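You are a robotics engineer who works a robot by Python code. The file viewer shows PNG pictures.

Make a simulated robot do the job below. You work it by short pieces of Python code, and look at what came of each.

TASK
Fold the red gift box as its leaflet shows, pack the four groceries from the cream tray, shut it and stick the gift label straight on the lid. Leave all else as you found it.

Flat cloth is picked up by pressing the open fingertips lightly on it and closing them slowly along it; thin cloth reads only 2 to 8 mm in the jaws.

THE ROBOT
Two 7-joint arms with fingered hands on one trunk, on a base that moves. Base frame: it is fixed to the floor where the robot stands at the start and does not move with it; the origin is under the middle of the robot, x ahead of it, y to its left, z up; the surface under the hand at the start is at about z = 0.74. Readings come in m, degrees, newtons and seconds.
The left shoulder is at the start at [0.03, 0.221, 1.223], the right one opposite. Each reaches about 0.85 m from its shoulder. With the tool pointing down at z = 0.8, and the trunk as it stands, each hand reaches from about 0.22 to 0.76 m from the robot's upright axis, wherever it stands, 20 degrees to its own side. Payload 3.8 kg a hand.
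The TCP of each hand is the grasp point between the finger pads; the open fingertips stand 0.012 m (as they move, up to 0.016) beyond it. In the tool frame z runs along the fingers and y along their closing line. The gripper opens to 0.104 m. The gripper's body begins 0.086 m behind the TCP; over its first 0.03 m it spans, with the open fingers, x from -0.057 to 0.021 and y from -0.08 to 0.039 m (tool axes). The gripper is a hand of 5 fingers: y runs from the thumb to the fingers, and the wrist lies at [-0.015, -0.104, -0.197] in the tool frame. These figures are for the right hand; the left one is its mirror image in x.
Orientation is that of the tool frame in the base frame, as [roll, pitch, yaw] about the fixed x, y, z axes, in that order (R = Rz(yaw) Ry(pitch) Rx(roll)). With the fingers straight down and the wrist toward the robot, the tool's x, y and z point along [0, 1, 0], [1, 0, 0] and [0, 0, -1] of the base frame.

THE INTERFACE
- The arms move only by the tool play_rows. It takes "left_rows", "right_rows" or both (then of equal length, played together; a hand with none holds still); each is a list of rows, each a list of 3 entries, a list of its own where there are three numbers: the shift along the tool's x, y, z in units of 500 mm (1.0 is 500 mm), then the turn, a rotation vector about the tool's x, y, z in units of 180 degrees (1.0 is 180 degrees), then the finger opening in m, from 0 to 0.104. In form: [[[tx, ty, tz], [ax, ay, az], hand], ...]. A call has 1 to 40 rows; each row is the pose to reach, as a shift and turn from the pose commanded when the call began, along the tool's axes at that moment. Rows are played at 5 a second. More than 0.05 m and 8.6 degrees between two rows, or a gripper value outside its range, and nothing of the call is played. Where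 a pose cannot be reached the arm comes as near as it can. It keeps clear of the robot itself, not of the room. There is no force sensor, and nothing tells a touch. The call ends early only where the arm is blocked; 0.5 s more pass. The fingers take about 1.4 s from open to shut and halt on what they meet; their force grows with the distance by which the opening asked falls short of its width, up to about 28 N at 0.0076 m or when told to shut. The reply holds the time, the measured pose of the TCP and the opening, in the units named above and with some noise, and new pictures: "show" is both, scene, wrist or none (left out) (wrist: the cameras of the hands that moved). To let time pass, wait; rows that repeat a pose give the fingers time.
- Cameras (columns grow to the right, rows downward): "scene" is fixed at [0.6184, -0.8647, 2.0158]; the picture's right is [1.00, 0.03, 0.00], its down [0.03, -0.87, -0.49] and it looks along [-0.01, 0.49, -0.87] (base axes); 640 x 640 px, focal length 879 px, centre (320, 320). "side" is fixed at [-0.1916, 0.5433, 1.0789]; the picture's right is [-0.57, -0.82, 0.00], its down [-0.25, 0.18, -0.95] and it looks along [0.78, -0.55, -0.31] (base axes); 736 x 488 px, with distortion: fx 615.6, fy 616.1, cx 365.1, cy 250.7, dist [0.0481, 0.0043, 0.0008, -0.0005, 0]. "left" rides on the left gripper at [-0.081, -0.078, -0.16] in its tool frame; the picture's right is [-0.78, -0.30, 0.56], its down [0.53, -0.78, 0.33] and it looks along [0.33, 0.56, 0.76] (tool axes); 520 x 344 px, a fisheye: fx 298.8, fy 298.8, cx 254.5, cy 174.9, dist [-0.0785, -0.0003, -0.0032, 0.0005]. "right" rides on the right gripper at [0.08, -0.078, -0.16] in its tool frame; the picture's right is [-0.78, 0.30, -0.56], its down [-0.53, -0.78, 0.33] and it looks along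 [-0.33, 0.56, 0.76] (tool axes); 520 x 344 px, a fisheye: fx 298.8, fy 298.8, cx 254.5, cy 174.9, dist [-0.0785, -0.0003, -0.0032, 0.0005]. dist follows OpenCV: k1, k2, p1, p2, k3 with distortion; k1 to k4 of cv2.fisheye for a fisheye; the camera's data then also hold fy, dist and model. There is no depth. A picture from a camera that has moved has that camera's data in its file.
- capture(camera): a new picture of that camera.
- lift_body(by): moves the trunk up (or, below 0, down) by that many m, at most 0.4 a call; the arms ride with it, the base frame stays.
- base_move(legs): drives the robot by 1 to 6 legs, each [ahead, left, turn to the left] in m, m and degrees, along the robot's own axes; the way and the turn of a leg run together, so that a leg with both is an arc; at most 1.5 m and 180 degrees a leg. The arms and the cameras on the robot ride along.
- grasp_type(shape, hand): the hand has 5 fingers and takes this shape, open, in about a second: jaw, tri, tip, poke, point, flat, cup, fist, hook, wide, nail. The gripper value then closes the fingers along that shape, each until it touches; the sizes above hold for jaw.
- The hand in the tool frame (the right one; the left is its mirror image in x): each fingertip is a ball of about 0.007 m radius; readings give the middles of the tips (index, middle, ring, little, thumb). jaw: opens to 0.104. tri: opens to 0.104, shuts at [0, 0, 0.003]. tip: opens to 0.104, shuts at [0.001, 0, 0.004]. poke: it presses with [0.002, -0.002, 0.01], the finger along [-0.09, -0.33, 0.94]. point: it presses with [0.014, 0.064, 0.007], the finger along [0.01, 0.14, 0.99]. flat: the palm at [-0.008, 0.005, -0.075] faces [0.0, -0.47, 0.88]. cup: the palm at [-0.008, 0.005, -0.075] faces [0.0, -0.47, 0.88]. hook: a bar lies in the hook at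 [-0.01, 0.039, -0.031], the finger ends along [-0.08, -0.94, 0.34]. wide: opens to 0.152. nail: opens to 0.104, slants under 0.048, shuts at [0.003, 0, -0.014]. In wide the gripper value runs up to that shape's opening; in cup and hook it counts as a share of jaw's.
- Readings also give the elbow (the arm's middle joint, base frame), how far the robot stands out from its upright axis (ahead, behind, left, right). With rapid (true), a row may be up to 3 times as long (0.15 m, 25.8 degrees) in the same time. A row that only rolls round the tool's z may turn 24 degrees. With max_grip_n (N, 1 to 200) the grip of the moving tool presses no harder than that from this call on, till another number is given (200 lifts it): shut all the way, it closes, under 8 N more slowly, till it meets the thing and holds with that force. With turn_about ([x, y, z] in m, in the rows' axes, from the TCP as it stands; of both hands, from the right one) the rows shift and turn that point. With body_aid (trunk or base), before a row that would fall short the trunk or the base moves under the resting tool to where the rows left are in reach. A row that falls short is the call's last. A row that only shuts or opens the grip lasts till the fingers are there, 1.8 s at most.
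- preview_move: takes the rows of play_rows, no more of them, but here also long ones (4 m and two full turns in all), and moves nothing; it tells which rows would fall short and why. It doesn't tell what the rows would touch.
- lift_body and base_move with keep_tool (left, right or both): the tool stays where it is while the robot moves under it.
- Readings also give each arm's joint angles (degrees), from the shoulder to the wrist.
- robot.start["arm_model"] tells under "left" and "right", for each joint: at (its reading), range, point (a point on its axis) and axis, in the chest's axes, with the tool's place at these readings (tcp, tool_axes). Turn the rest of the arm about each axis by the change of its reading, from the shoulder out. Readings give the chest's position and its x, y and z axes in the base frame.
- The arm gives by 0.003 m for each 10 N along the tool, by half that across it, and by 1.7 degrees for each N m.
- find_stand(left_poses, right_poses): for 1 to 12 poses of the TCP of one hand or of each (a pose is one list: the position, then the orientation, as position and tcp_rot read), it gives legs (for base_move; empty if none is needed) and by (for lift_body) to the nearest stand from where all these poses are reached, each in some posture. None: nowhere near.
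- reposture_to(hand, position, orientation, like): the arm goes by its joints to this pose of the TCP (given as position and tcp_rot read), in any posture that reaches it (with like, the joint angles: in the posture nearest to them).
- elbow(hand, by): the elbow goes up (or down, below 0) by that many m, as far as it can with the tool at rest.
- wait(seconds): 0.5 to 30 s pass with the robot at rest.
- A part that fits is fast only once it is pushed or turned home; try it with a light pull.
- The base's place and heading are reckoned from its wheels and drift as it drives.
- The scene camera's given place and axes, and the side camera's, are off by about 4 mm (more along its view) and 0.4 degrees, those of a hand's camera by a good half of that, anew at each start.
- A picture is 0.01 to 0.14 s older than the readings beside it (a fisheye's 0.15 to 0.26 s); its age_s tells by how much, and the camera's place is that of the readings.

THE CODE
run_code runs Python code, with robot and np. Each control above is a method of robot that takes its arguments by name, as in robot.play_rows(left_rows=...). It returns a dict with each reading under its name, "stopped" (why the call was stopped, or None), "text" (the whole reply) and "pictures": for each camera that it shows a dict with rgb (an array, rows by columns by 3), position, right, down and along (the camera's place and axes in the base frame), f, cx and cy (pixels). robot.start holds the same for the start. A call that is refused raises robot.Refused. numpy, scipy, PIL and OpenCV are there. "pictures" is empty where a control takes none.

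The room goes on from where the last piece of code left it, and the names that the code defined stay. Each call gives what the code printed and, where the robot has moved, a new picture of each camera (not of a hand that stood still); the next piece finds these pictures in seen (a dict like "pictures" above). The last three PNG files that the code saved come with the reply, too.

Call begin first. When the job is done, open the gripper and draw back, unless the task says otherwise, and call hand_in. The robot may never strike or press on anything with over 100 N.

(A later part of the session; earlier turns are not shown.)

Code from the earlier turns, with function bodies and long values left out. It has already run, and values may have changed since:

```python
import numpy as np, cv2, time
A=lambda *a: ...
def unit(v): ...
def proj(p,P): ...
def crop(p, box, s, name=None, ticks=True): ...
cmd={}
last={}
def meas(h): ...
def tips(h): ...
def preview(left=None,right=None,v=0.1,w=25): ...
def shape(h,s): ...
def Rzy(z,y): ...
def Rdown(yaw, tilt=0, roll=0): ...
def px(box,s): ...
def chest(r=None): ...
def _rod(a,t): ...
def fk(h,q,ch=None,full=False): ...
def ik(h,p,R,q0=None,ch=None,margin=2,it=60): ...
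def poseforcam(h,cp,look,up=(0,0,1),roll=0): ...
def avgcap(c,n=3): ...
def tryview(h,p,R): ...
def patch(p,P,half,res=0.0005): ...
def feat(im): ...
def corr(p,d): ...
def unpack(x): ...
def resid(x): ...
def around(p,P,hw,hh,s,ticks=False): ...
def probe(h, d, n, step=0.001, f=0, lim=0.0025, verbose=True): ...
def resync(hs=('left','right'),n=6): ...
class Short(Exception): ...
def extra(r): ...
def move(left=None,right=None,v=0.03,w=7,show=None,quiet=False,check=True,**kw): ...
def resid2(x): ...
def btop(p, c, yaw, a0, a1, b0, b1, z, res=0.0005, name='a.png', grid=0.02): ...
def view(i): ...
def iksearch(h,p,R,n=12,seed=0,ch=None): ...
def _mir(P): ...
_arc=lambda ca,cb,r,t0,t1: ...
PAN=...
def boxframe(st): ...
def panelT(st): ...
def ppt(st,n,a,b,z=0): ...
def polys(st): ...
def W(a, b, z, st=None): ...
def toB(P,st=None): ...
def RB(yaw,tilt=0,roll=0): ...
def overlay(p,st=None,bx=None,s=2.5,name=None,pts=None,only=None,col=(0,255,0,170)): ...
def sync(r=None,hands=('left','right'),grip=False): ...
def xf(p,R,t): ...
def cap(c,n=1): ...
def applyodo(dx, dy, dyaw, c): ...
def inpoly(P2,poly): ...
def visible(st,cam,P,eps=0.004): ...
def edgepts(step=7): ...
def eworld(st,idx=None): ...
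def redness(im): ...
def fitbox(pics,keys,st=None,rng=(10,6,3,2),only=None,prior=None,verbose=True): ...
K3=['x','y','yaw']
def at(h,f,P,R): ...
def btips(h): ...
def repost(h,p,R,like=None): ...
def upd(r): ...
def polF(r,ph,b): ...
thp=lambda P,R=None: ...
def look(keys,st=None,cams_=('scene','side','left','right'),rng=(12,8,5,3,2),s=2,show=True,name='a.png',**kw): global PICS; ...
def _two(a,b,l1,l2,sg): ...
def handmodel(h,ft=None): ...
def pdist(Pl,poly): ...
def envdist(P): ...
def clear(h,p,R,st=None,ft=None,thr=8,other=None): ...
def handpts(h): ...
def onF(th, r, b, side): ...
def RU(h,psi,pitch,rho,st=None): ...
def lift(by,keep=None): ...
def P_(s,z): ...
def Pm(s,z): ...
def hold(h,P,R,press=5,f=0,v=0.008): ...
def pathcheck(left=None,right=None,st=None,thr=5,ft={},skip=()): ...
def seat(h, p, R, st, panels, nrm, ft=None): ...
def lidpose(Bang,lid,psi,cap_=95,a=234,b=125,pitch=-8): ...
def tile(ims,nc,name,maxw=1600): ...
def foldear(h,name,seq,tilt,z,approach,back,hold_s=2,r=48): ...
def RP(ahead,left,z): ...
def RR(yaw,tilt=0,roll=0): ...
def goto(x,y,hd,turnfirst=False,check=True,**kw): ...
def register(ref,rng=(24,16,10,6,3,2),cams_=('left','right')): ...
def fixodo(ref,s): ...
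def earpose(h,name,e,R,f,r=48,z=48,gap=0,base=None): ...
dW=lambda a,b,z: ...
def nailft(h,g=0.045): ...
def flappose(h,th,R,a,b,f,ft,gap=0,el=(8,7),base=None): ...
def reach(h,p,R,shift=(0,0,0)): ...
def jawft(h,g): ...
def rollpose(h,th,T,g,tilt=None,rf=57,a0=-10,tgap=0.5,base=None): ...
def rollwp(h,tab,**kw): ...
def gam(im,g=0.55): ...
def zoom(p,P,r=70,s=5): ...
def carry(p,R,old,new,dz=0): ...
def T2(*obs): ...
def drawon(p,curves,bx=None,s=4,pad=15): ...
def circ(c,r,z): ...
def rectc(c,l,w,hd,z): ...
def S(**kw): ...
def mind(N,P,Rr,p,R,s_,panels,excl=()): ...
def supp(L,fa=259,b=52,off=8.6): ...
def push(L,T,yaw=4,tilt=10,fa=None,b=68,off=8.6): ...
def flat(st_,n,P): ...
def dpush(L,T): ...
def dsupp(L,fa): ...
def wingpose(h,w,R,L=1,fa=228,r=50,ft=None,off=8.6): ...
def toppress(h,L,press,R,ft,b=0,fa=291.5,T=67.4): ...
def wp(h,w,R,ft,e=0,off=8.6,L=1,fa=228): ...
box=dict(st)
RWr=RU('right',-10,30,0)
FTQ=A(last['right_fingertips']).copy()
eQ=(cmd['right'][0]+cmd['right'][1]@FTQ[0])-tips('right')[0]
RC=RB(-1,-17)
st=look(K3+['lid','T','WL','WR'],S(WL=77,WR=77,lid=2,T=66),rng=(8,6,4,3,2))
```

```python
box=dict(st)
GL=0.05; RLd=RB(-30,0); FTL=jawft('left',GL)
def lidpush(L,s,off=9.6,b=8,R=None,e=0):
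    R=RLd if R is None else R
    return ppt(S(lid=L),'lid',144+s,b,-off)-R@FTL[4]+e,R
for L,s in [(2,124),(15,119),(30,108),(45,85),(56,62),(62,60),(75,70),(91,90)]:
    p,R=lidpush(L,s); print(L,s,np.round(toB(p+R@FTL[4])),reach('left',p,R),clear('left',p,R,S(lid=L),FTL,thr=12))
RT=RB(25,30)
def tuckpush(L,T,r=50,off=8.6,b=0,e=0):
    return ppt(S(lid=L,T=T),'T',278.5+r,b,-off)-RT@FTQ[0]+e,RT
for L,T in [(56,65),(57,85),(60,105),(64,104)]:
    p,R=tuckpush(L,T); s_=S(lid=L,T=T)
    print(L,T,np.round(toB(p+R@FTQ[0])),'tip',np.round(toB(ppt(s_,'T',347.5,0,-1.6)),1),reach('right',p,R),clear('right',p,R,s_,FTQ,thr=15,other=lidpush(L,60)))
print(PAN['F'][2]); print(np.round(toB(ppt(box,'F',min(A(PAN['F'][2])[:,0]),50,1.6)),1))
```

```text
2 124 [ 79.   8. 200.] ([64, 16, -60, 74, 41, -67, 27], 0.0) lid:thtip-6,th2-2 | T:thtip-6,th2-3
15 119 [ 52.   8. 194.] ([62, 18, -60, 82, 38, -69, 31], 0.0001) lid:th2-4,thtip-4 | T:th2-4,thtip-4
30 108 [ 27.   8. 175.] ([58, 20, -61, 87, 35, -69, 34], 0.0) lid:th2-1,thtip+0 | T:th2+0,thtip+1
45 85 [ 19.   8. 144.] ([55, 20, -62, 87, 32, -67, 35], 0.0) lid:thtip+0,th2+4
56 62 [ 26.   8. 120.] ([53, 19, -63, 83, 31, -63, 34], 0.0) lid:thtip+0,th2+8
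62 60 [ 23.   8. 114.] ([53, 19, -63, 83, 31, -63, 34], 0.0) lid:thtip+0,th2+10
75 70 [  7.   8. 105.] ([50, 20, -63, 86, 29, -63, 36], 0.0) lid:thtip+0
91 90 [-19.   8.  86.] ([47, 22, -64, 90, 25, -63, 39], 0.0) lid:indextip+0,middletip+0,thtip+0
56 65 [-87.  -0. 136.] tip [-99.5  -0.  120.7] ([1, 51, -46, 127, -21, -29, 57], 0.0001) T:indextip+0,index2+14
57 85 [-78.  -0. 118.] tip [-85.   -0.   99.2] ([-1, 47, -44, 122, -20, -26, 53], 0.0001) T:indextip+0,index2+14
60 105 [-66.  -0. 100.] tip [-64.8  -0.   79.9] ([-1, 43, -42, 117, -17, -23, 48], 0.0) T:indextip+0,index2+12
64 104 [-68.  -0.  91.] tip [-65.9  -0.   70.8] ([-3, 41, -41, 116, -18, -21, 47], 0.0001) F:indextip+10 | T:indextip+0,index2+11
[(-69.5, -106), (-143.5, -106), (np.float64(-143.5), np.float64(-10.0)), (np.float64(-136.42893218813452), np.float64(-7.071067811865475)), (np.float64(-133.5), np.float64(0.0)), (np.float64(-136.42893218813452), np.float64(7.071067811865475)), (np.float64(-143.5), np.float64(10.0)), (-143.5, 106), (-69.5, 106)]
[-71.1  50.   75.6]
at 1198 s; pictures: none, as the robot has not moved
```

```python
RLd=RB(-30,-8)
def lidseat(L,s,e=0,b=8,extra=0):
    s_=S(lid=L); p,R=lidpush(L,s,b=b); n=unit(ppt(s_,'lid',200,0,10)-ppt(s_,'lid',200,0,0))
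    return seat('left',p,R,s_,['lid','T'],n,FTL)+e-n*extra/1000,R
p0,_=lidseat(2,122,extra=8)
Lp=[(W(0,170,300),RB(-40,0),GL),(p0+dW(10,40,70),RLd,GL),(p0+dW(3,0,30),RLd,GL)]
pathcheck(left=Lp+[(p0,RLd)],ft={'left':FTL},thr=12)
move(left=Lp)
FTL=A(last['left_fingertips']).copy()
eL=cmd['left'][0]-meas('left')[0]; print(eL)
move(left=[lidseat(2,122,eL,extra=8)],v=0.01)
move(left=[lidseat(L,s,eL) for L,s in [(2,122),(8,120),(14,118),(20,115),(26,111)]],v=0.003)
upd(robot.wait(seconds=0.5))
st=look(K3+['lid','T','WL','WR'],S(lid=25,WL=82,WR=82),rng=(8,6,4,3,2))
st=fitbox(PICS,K3+['lid','T','WL','WR','pitch','dz'],st,rng=(4,3,2))
print(flat(st,'lid',tips('left')[4]))
```

```text
check left {'lid': (7, 'th2+7,thtip+8', '50/50'), 'T': (7, 'th2+7,thtip+8', '50/50')}
L p [0.5808 0.1837 0.9666] rpy [-172.    -0.1   71.1] g 0.05 err mm [ 0.7  1.6 -0.3] deg [ 0.1 -0.   0. ] J [74, 10, -62, 59, 51, -72, 20]
[-0.0007 -0.0016  0.0003]
L p [0.5754 0.1805 0.9376] rpy [-172.1    0.    71. ] g 0.05 err mm [-0.7  1.2 -0.5] deg [-0.  -0.1 -0.1] J [71, 10, -63, 59, 49, -69, 21]
L p [0.5178 0.1687 0.9203] rpy [-172.    0.   71.] g 0.0501 err mm [-0.5  0.7 -0.3] deg [-0.  -0.  -0.1] J [66, 17, -66, 78, 46, -73, 32]
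fit {'x': 0.4358, 'y': 0.1619, 'yaw': 9.7, 'lid': 16.3, 'T': 63.6, 'WL': 77.4, 'WR': 74.2} n [410, 527, 82, 503] med 0.45
fit {'x': 0.4345, 'y': 0.1617, 'yaw': 9.8, 'lid': 17.1, 'T': 63.8, 'WL': 77.9, 'WR': 74.4, 'pitch': 0.8, 'dz': 0.0016} n [411, 508, 82, 499] med 0.36
[249.1   8.7 -10.5]
at 1207 s; pictures: scene, left, side, a.png
```

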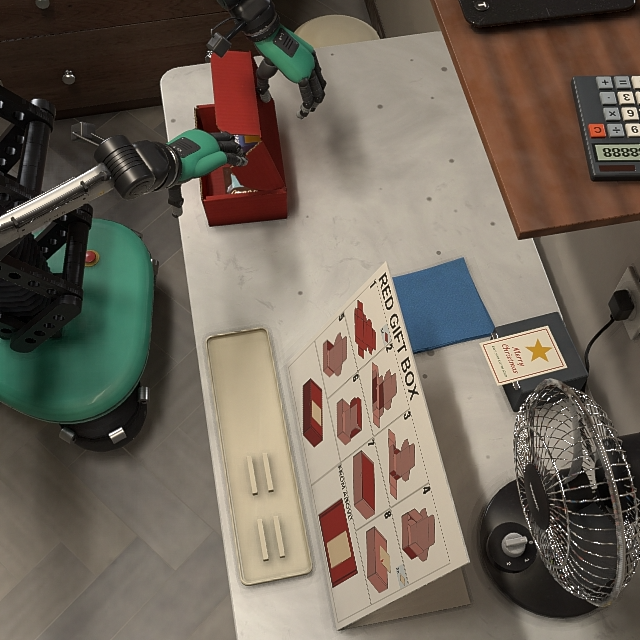

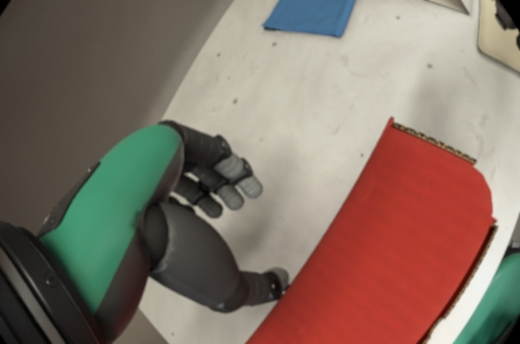

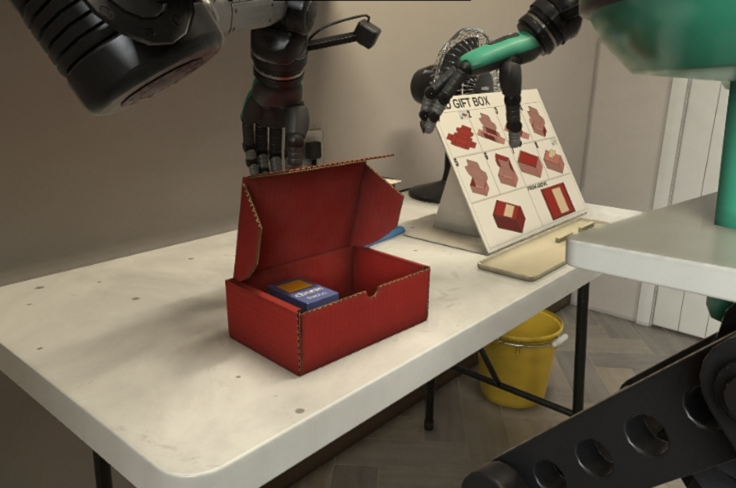

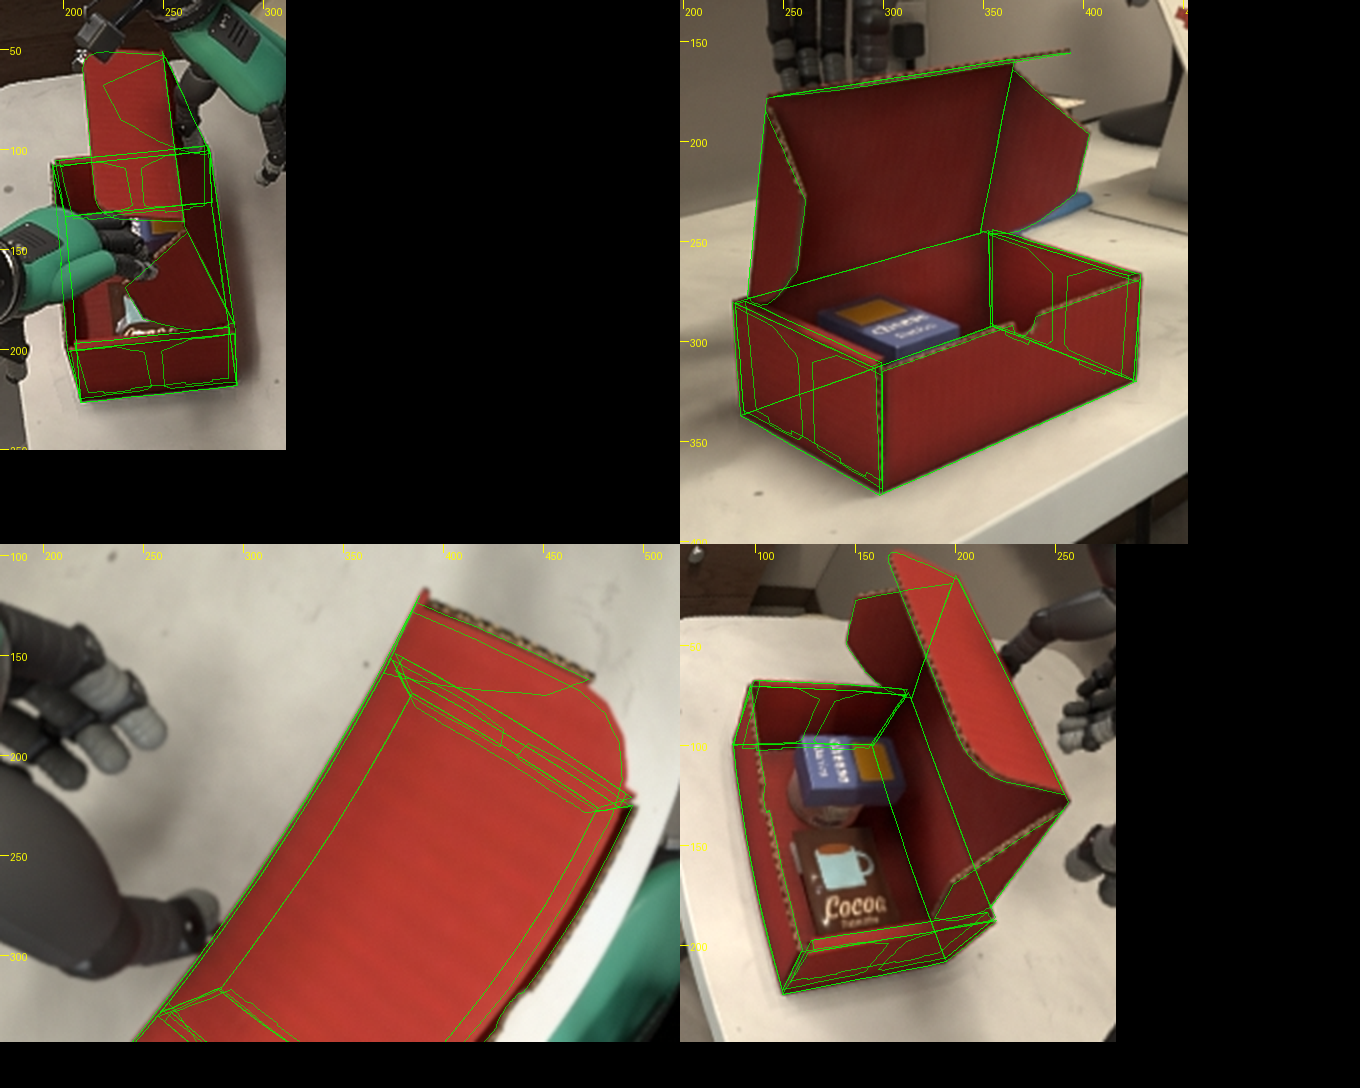

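```python
box=dict(st); box['dz']=0; box['pitch']=0
ims=[]
for c,b in [('side',100),('scene',-100),('right',-100),('right',100),('side',-100),('scene',100)]:
    p=cap(c,4); uv=proj(p,W(50,b,82)); uv=np.ravel(uv); r=32
    ims.append(crop(p,(int(uv[0]-r),int(uv[1]-r),int(uv[0]+r),int(uv[1]+r)),7))
tile(ims,3,'a.png')
```

```text
at 1207 s; pictures: a.png
```

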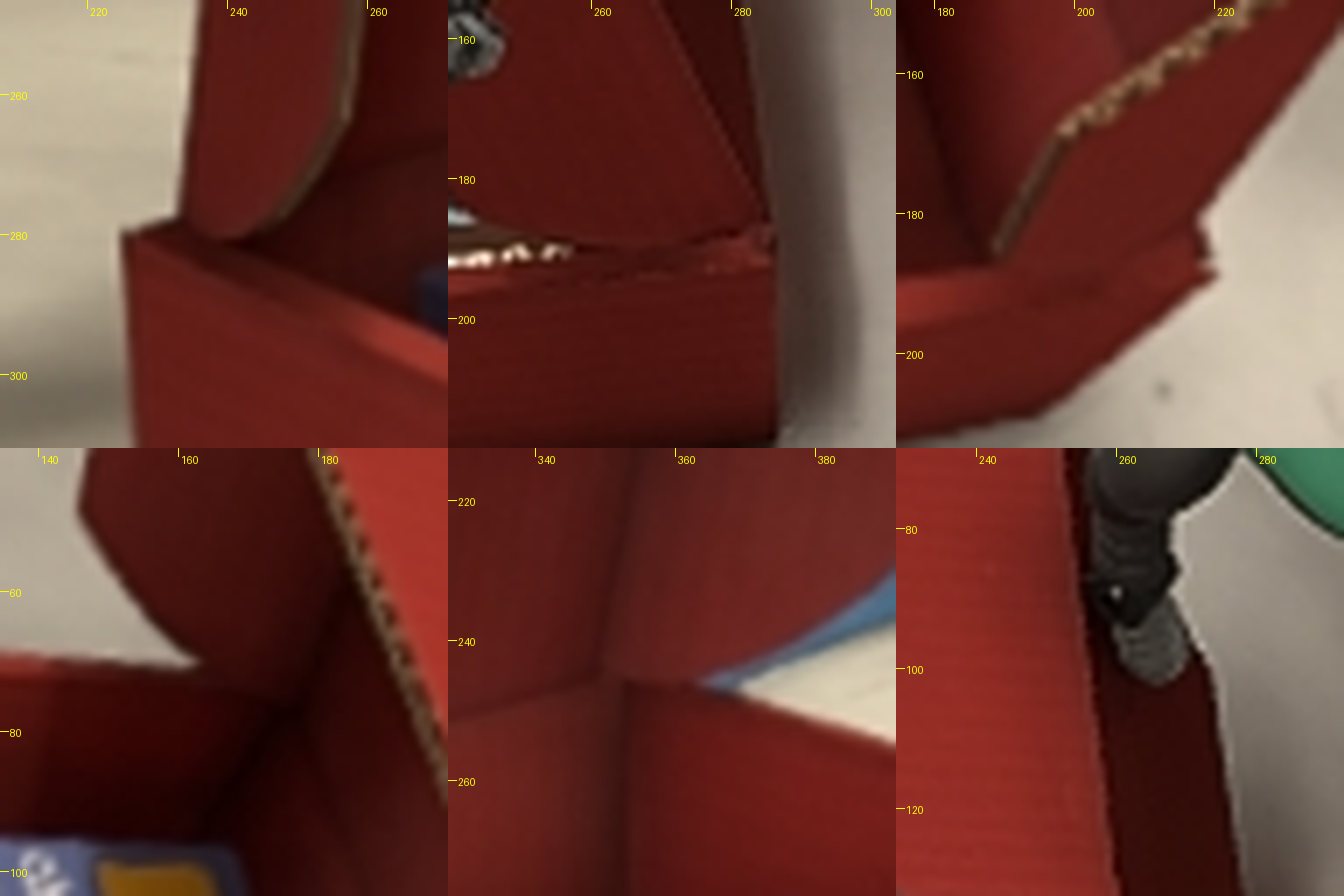

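```python
move(left=[(cmd['left'][0]+dW(30,0,8),)],v=0.006)
move(left=[(cmd['left'][0]+dW(10,30,90),),(W(0,190,290),RB(-45,5)),(W(-60,210,240),RB(-50,10))])
shape('left','point'); shape('right','point')
move(left=[(cmd['left'][0]+A(0,0,0.002),)],right=[(cmd['right'][0]+A(0,0,0.002),)],quiet=True)
upd(robot.wait(seconds=0.7))
st=look(K3+['lid','T','WL','WR'],S(lid=8,WL=77,WR=76),rng=(8,6,4,3,2))
box=dict(st)
FTP=A(last['left_fingertips']).copy(); FTQ=A(last['right_fingertips']).copy()
RW=RU('left',10,30,0); RWr=RU('right',10,30,0)
for L,w in [(8,76),(8,100),(30,100),(56,100)]:
    for h,R,ft in [('left',RW,FTP),('right',RWr,FTQ)]:
        p,_=wingpose(h,w,R,L,246,26,ft); print(h,L,w,np.round(toB(p+R@ft[0])),reach(h,p,R),clear(h,p,R,S(lid=L,WL=w,WR=w),ft,thr=15))
```

```text
L p [0.548  0.1743 0.9279] rpy [-172.    0.   71.] g 0.05 err mm [ 0.1  1.2 -0.7] deg [-0.  -0.  -0.1] J [69, 14, -65, 69, 48, -71, 26]
L p [0.3385 0.3604 0.9791] rpy [170.1   0.   49.6] g 0.05 err mm [-1.2  2.  -1.4] deg [ 0.1  0.1 -0.1] J [38, 87, -47, 132, 78, -36, 2]
fit {'x': 0.4359, 'y': 0.1612, 'yaw': 10.0, 'lid': 9.4, 'T': 63.5, 'WL': 76.8, 'WR': 76.3} n [430, 492, 462, 493] med 0.37
left 8 76 [ 36. 112. 175.] ([1, 50, -29, 121, 20, -23, 93], 0.0) WL:indextip+0,thtip+12,index2+13
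right 8 76 [  36. -112.  175.] ([48, 68, -78, 109, 103, -1, 31], 0.0002) WR:indextip+0,index2+12,thtip+12
left 8 100 [ 32. 101. 174.] ([1, 48, -30, 121, 18, -24, 94], 0.0) WL:indextip+0,index2+13
right 8 100 [  32. -101.  174.] ([64, 68, -97, 110, 111, 6, 27], 0.0001) WR:indextip+0,index2+13
left 30 100 [ -2. 101. 152.] ([-8, 48, -28, 123, 9, -21, 97], 0.0) WL:indextip+0,index2+13
right 30 100 [  -2. -101.  152.] ([42, 70, -79, 113, 110, 5, 20], 0.0001) WR:indextip+0,index2+13
left 56 100 [-28. 101. 113.] ([-15, 43, -27, 120, 4, -16, 95], 0.0) WL:indextip+0,index2+12 | T:th2+12,thtip+13
right 56 100 [ -28. -101.  113.] ([5, 61, -42, 111, 104, -4, 11], 0.0001) WR:indextip+0,index2+12 | T:th2+12,thtip+13
at 1217 s; pictures: scene, right, left, side, a.png
```

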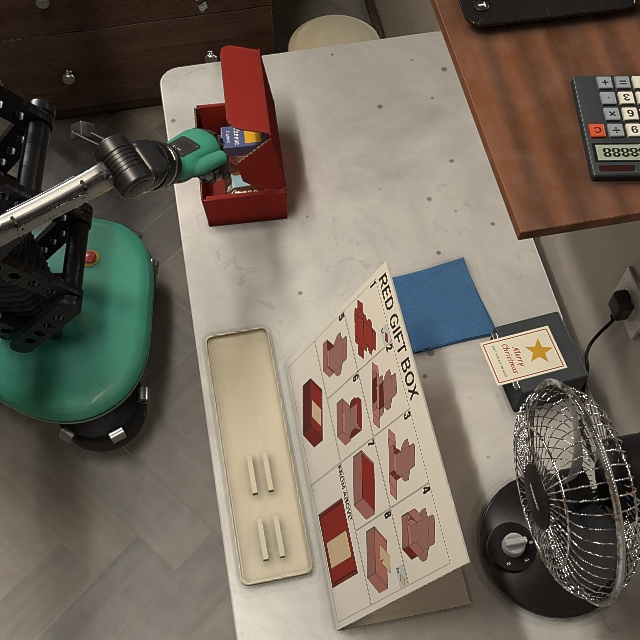

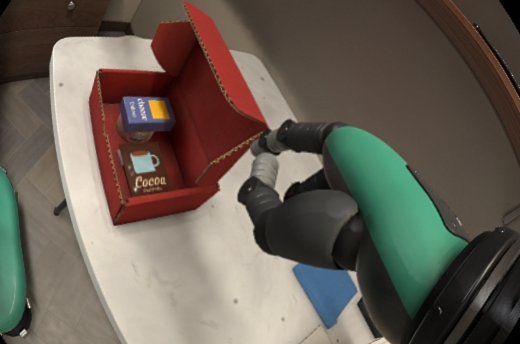

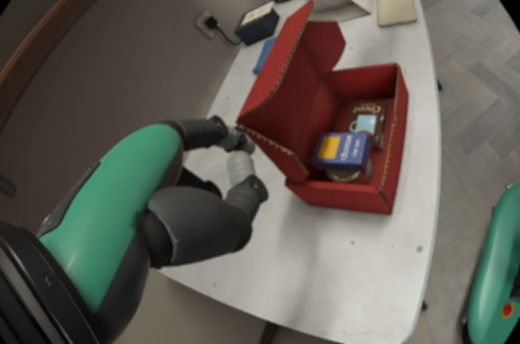

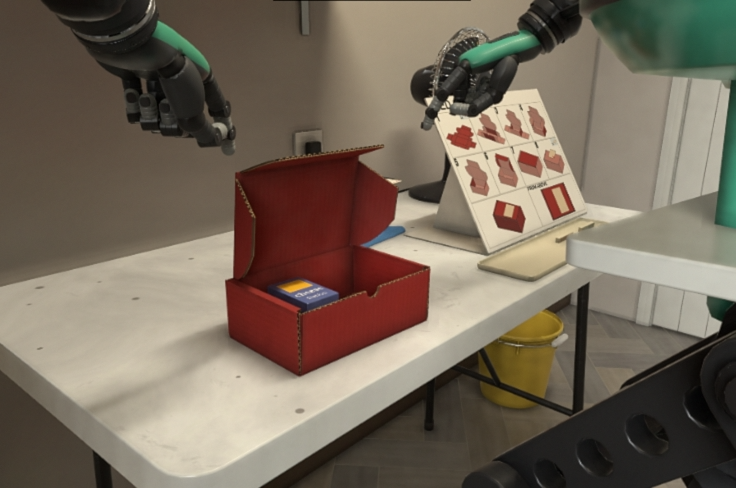

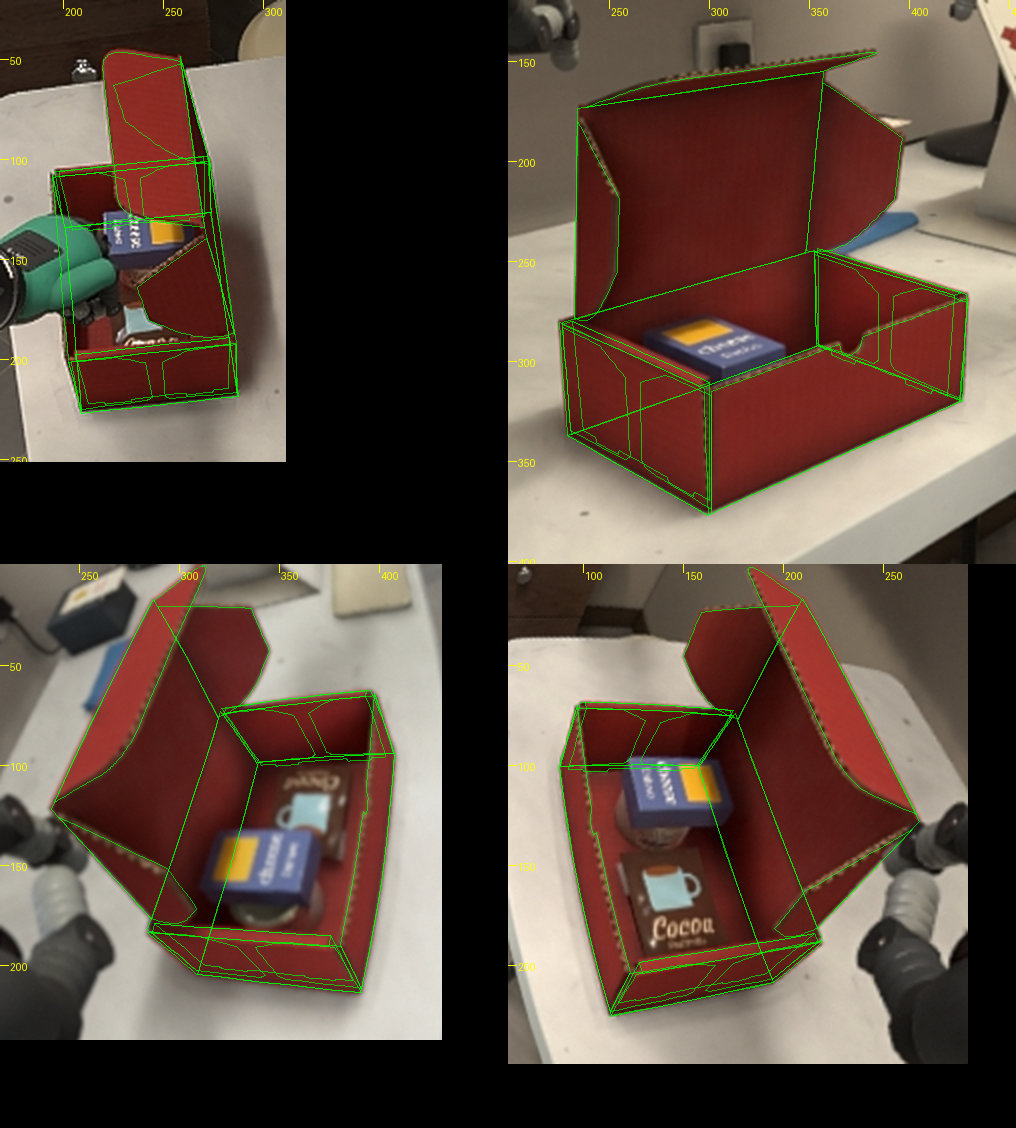

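```python
RW=RU('left',-15,25,0); RWr=RU('right',-15,25,0)
HH={'left':[RW,FTP,0],'right':[RWr,FTQ,0]}
def wq(h,L,w,off=8.6,fa=246,r=26):
    R,ft,e=HH[h]; return (wingpose(h,w,R,L,fa,r,ft,off)[0]+e,R)
L0=box['lid']
for h in HH: print(h,[reach(h,*wq(h,L,99))[0] for L in (9,30,56)],clear(h,*wq(h,56,99),S(lid=56,WL=99,WR=99),HH[h][1],thr=15))
Lp=[(wq('left',L0,76,off=70)[0]+dW(-20,0,20),RW),wq('left',L0,76,off=30)]
Rp=[(wq('right',L0,76,off=70)[0]+dW(-20,0,20),RWr),wq('right',L0,76,off=30)]
pathcheck(left=Lp,right=Rp,ft={'left':FTP,'right':FTQ},thr=14)
move(left=Lp,right=Rp)
move(left=[wq('left',L0,76,off=14)],right=[wq('right',L0,76,off=14)],v=0.008)
for h,n in [('left','WL'),('right','WR')]:
    HH[h][1]=A(last[h+'_fingertips']).copy(); HH[h][2]=(cmd[h][0]+cmd[h][1]@HH[h][1][0])-tips(h)[0]; print(HH[h][2],flat(box,n,tips(h)[0]))
seq=[76,84,92,100]
move(left=[wq('left',L0,w,r=28-0.1*(w-76)) for w in seq],right=[wq('right',L0,w,r=28-0.1*(w-76)) for w in seq],v=0.002)
upd(robot.wait(seconds=0.5))
st=look(K3+['lid','T','WL','WR'],S(WL=97,WR=97),rng=(8,6,4,3,2))
for h,n in [('left','WL'),('right','WR')]: print(flat(st,n,tips(h)[0]))
```

```text
left [[21, 59, -45, 102, 129, -25, -7], [15, 61, -44, 106, 134, -22, -15], [7, 58, -41, 103, 137, -22, -25]] WL:indextip+0,index2+11
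right [[39, 56, -56, 84, 142, -45, -20], [33, 59, -57, 89, 146, -42, -26], [28, 59, -57, 87, 150, -42, -34]] WR:indextip+0,index2+12
check left {}
check right {}
L p [0.3896 0.3108 0.9022] rpy [179.7  65.2  84.6] g 0.096 err mm [-0.2  1.8 -0.2] deg [-0.2 -0.1 -0.1] J [21, 62, -44, 99, 138, -29, -16]
R p [0.4432 0.0062 0.9013] rpy [179.7 -64.8 115.3] g 0.0001 err mm [ 0.8  0.7 -1.1] deg [-0.1 -0.2  0.1] J [40, 56, -56, 79, 144, -50, -23]
L p [0.3889 0.2947 0.9016] rpy [179.5  65.1  84.3] g 0.096 err mm [ 0.2  1.6 -0.2] deg [-0.1 -0.2 -0.2] J [22, 61, -45, 101, 136, -27, -14]
R p [0.4366 0.0199 0.8999] rpy [179.7 -64.7 115.3] g 0.0001 err mm [ 0.7 -0.2 -2. ] deg [-0.2 -0.2  0.1] J [39, 56, -56, 82, 143, -47, -22]
[-0.0001 -0.0014 -0.    ] [246.  123.1 -14.2]
[-0.0006  0.0001  0.0019] [ 244.1 -123.2  -14.4]
L p [0.3859 0.2788 0.9007] rpy [179.4  65.2  84.4] g 0.0 err mm [-0.6  1.9 -0.4] deg [-0.2 -0.2 -0. ] J [23, 60, -47, 102, 134, -24, -12]
R p [0.4289 0.0348 0.9017] rpy [179.6 -64.8 115. ] g 0.096 err mm [ 1.  -0.2 -1.4] deg [-0.1 -0.2 -0.3] J [38, 56, -56, 85, 142, -44, -20]
fit {'x': 0.4354, 'y': 0.1603, 'yaw': 9.9, 'lid': 8.9, 'T': 63.8, 'WL': 99.1, 'WR': 103.8} n [418, 515, 397, 372] med 0.47
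[244.7 123.3  -9.5]
[ 245.9 -124.7  -10.5]
at 1223 s; pictures: scene, right, left, side, a.png
```

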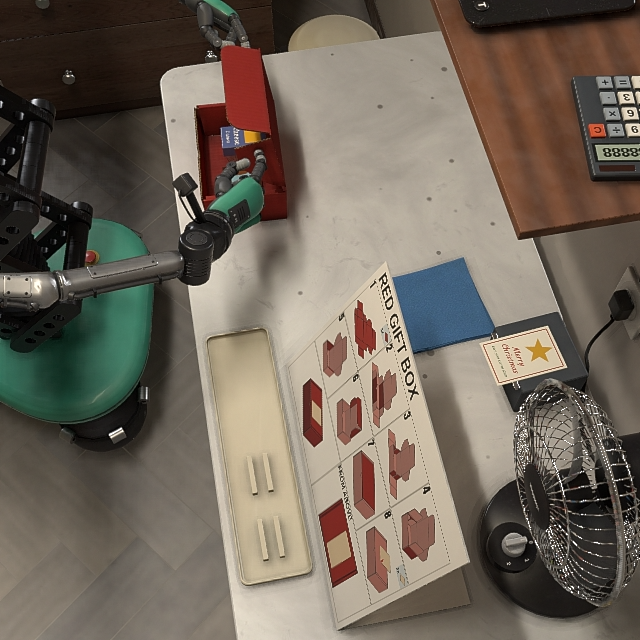

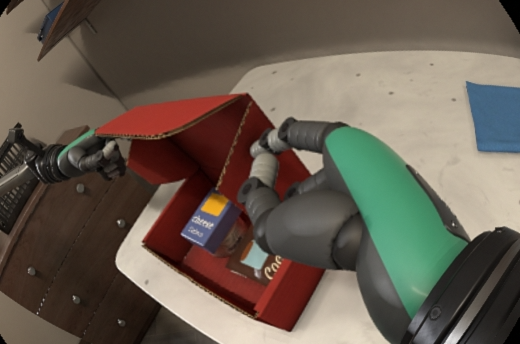

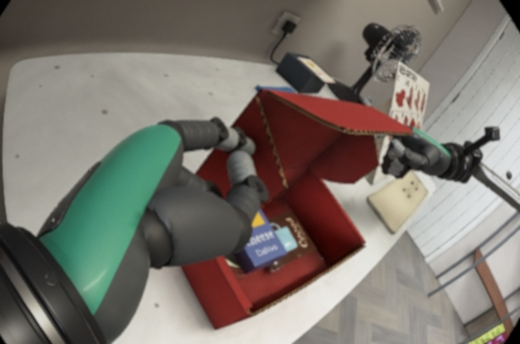

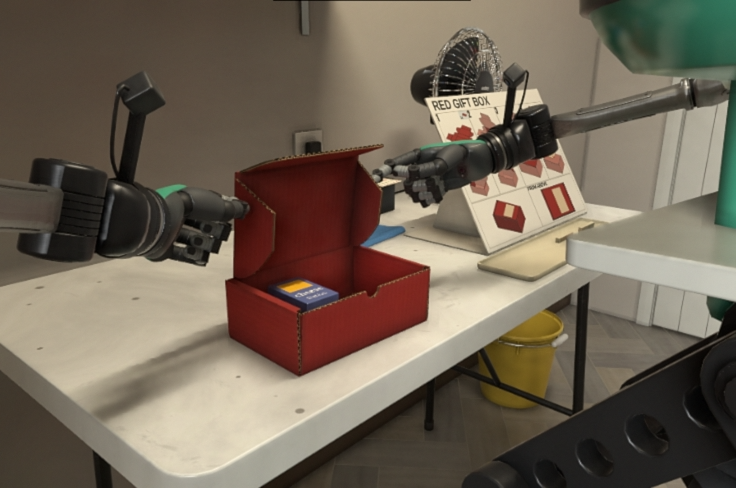

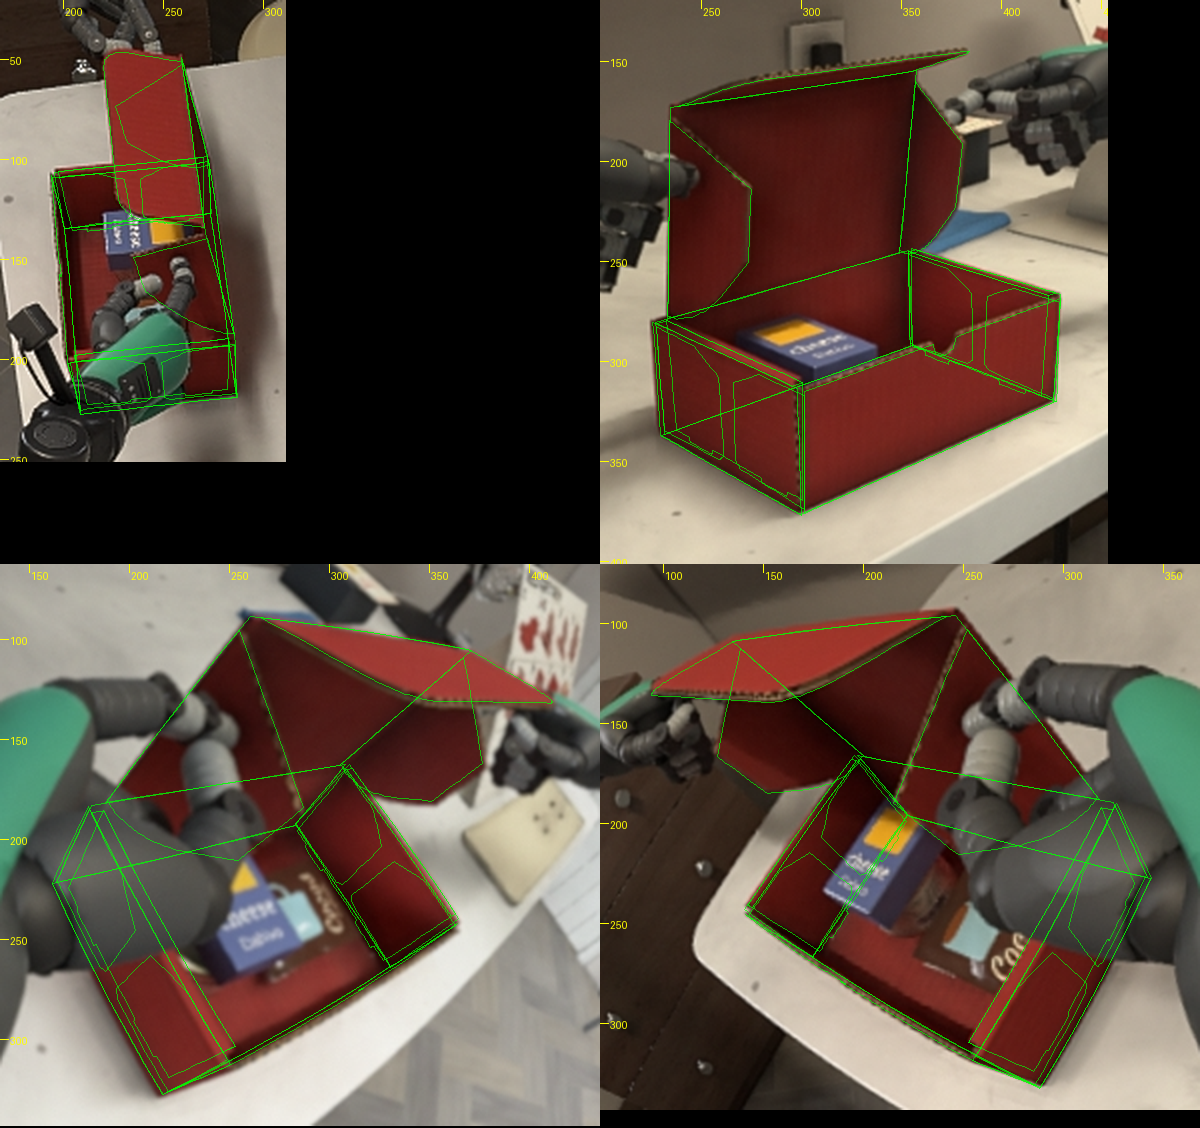

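```python
seq=[(14,245.5),(20,245),(26,244.5),(32,244)]
move(left=[wq('left',L,100,fa=fa,r=25.6) for L,fa in seq],right=[wq('right',L,98,fa=fa,r=25.6) for L,fa in seq],v=0.003)
upd(robot.wait(seconds=0.5))
st=look(K3+['lid','T','WL','WR'],S(lid=31,WL=99,WR=102),rng=(8,6,4,3,2))
st=fitbox(PICS,K3+['lid','T','WL','WR','pitch','dz'],st,rng=(4,3,2))
for h,n in [('left','WL'),('right','WR')]: print(flat(st,n,tips(h)[0]))
```

```text
L p [0.3527 0.2748 0.8774] rpy [179.4  65.2  84.3] g 0.0001 err mm [-1.1  3.7  1.3] deg [-0.2 -0.2 -0.1] J [14, 60, -43, 105, 136, -22, -18]
R p [0.3957 0.0292 0.8772] rpy [179.7 -64.8 115.2] g 0.0 err mm [ 0.2  0.9 -1. ] deg [-0.1 -0.2 -0. ] J [31, 58, -54, 89, 144, -42, -26]
fit {'x': 0.4362, 'y': 0.1607, 'yaw': 9.8, 'lid': 30.7, 'T': 66.4, 'WL': 85.6, 'WR': 97.8} n [215, 322, 241, 255] med 0.45
fit {'x': 0.4355, 'y': 0.1613, 'yaw': 9.7, 'lid': 31.7, 'T': 66.8, 'WL': 87.1, 'WR': 94.8, 'pitch': 0.7, 'dz': 0.0009} n [211, 323, 238, 241] med 0.27
[244.4 126.5  -5. ]
[ 243.9 -124.7   -6.2]
at 1227 s; pictures: scene, right, left, side, a.png
```

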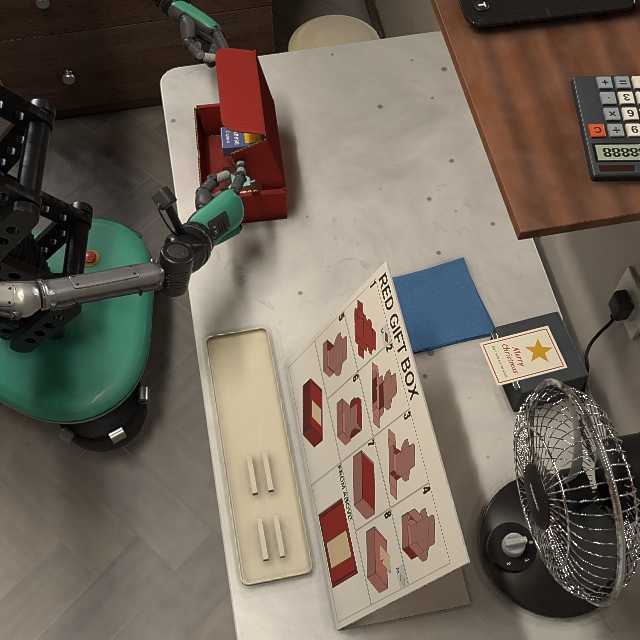

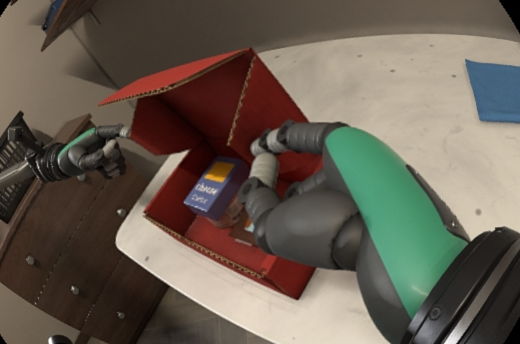

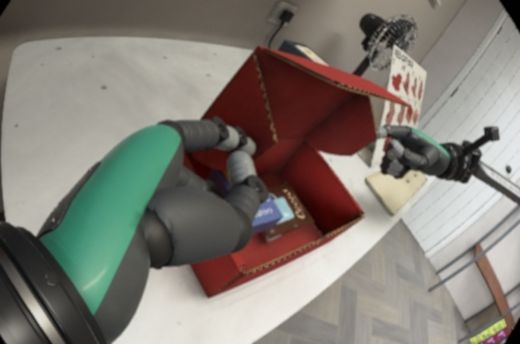

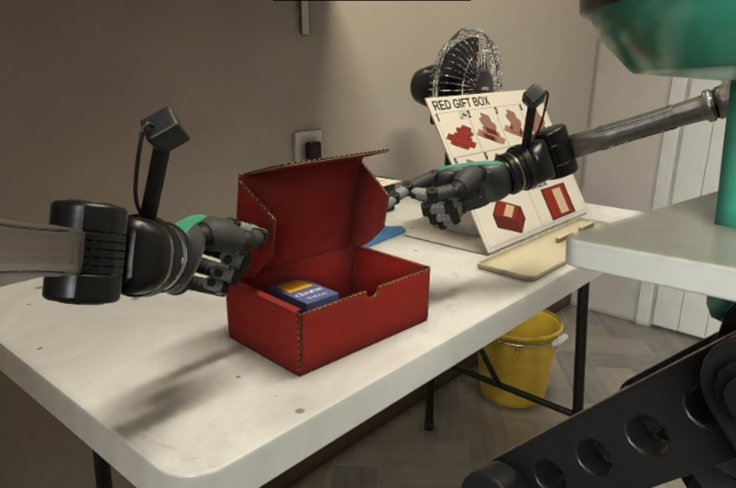

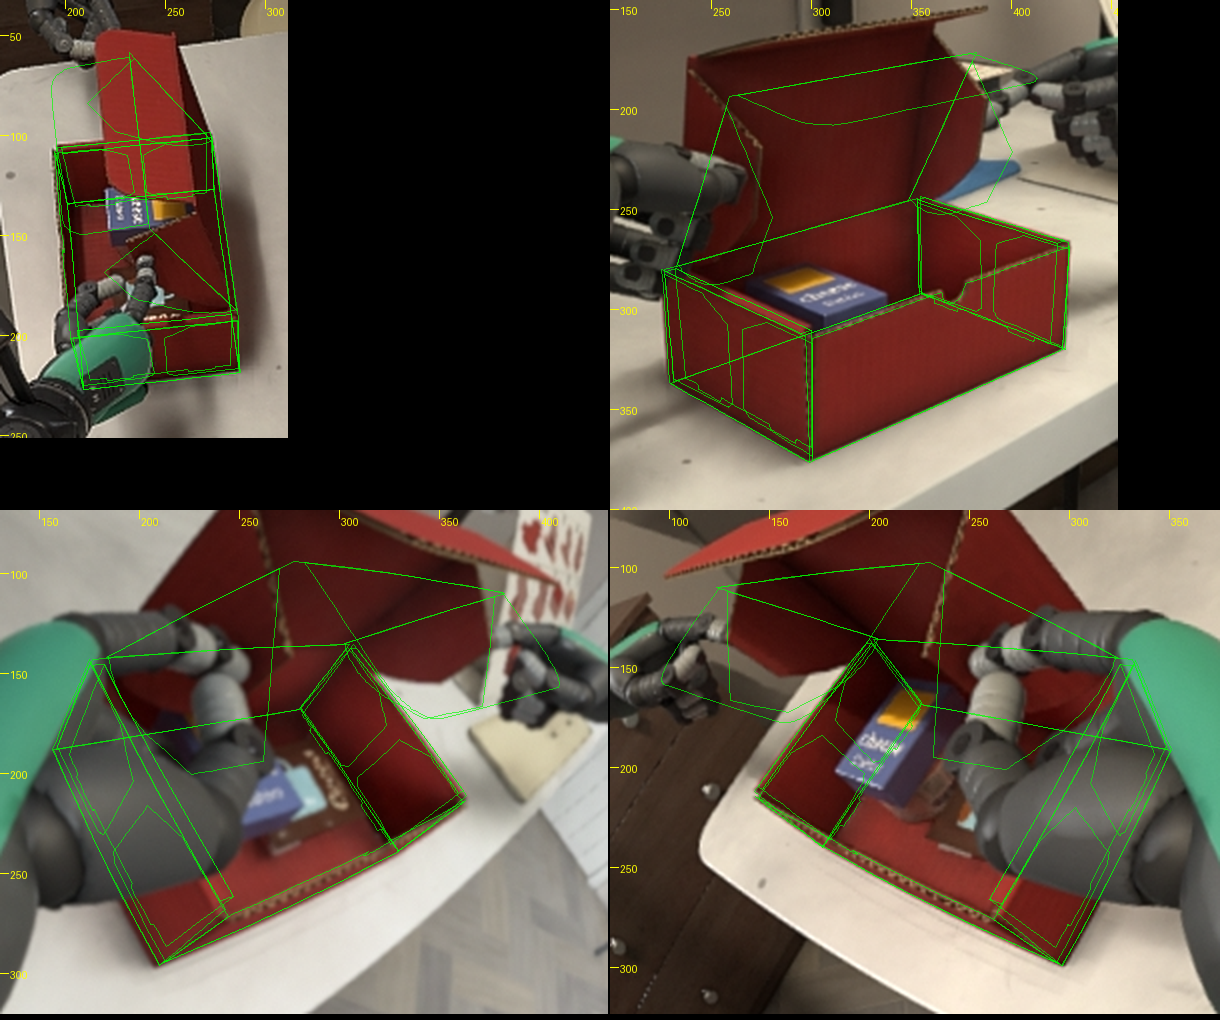

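```python
st=fitbox(PICS,K3+['lid','T','WL','WR'],S(lid=12,WL=95,WR=95),rng=(8,6,4,3,2))
tile([overlay(p,st,s=2) for p in PICS],2,'a.png')
for h,n in [('left','WL'),('right','WR')]: print(flat(st,n,tips(h)[0]))
```

```text
fit {'x': 0.4363, 'y': 0.1605, 'yaw': 9.9, 'lid': 12.8, 'T': 62.9, 'WL': 95.1, 'WR': 98.2} n [409, 471, 403, 418] med 0.29
[230.3 154.6 -12.5]
[ 230.3 -154.   -11.2]
at 1227 s; pictures: a.png
```

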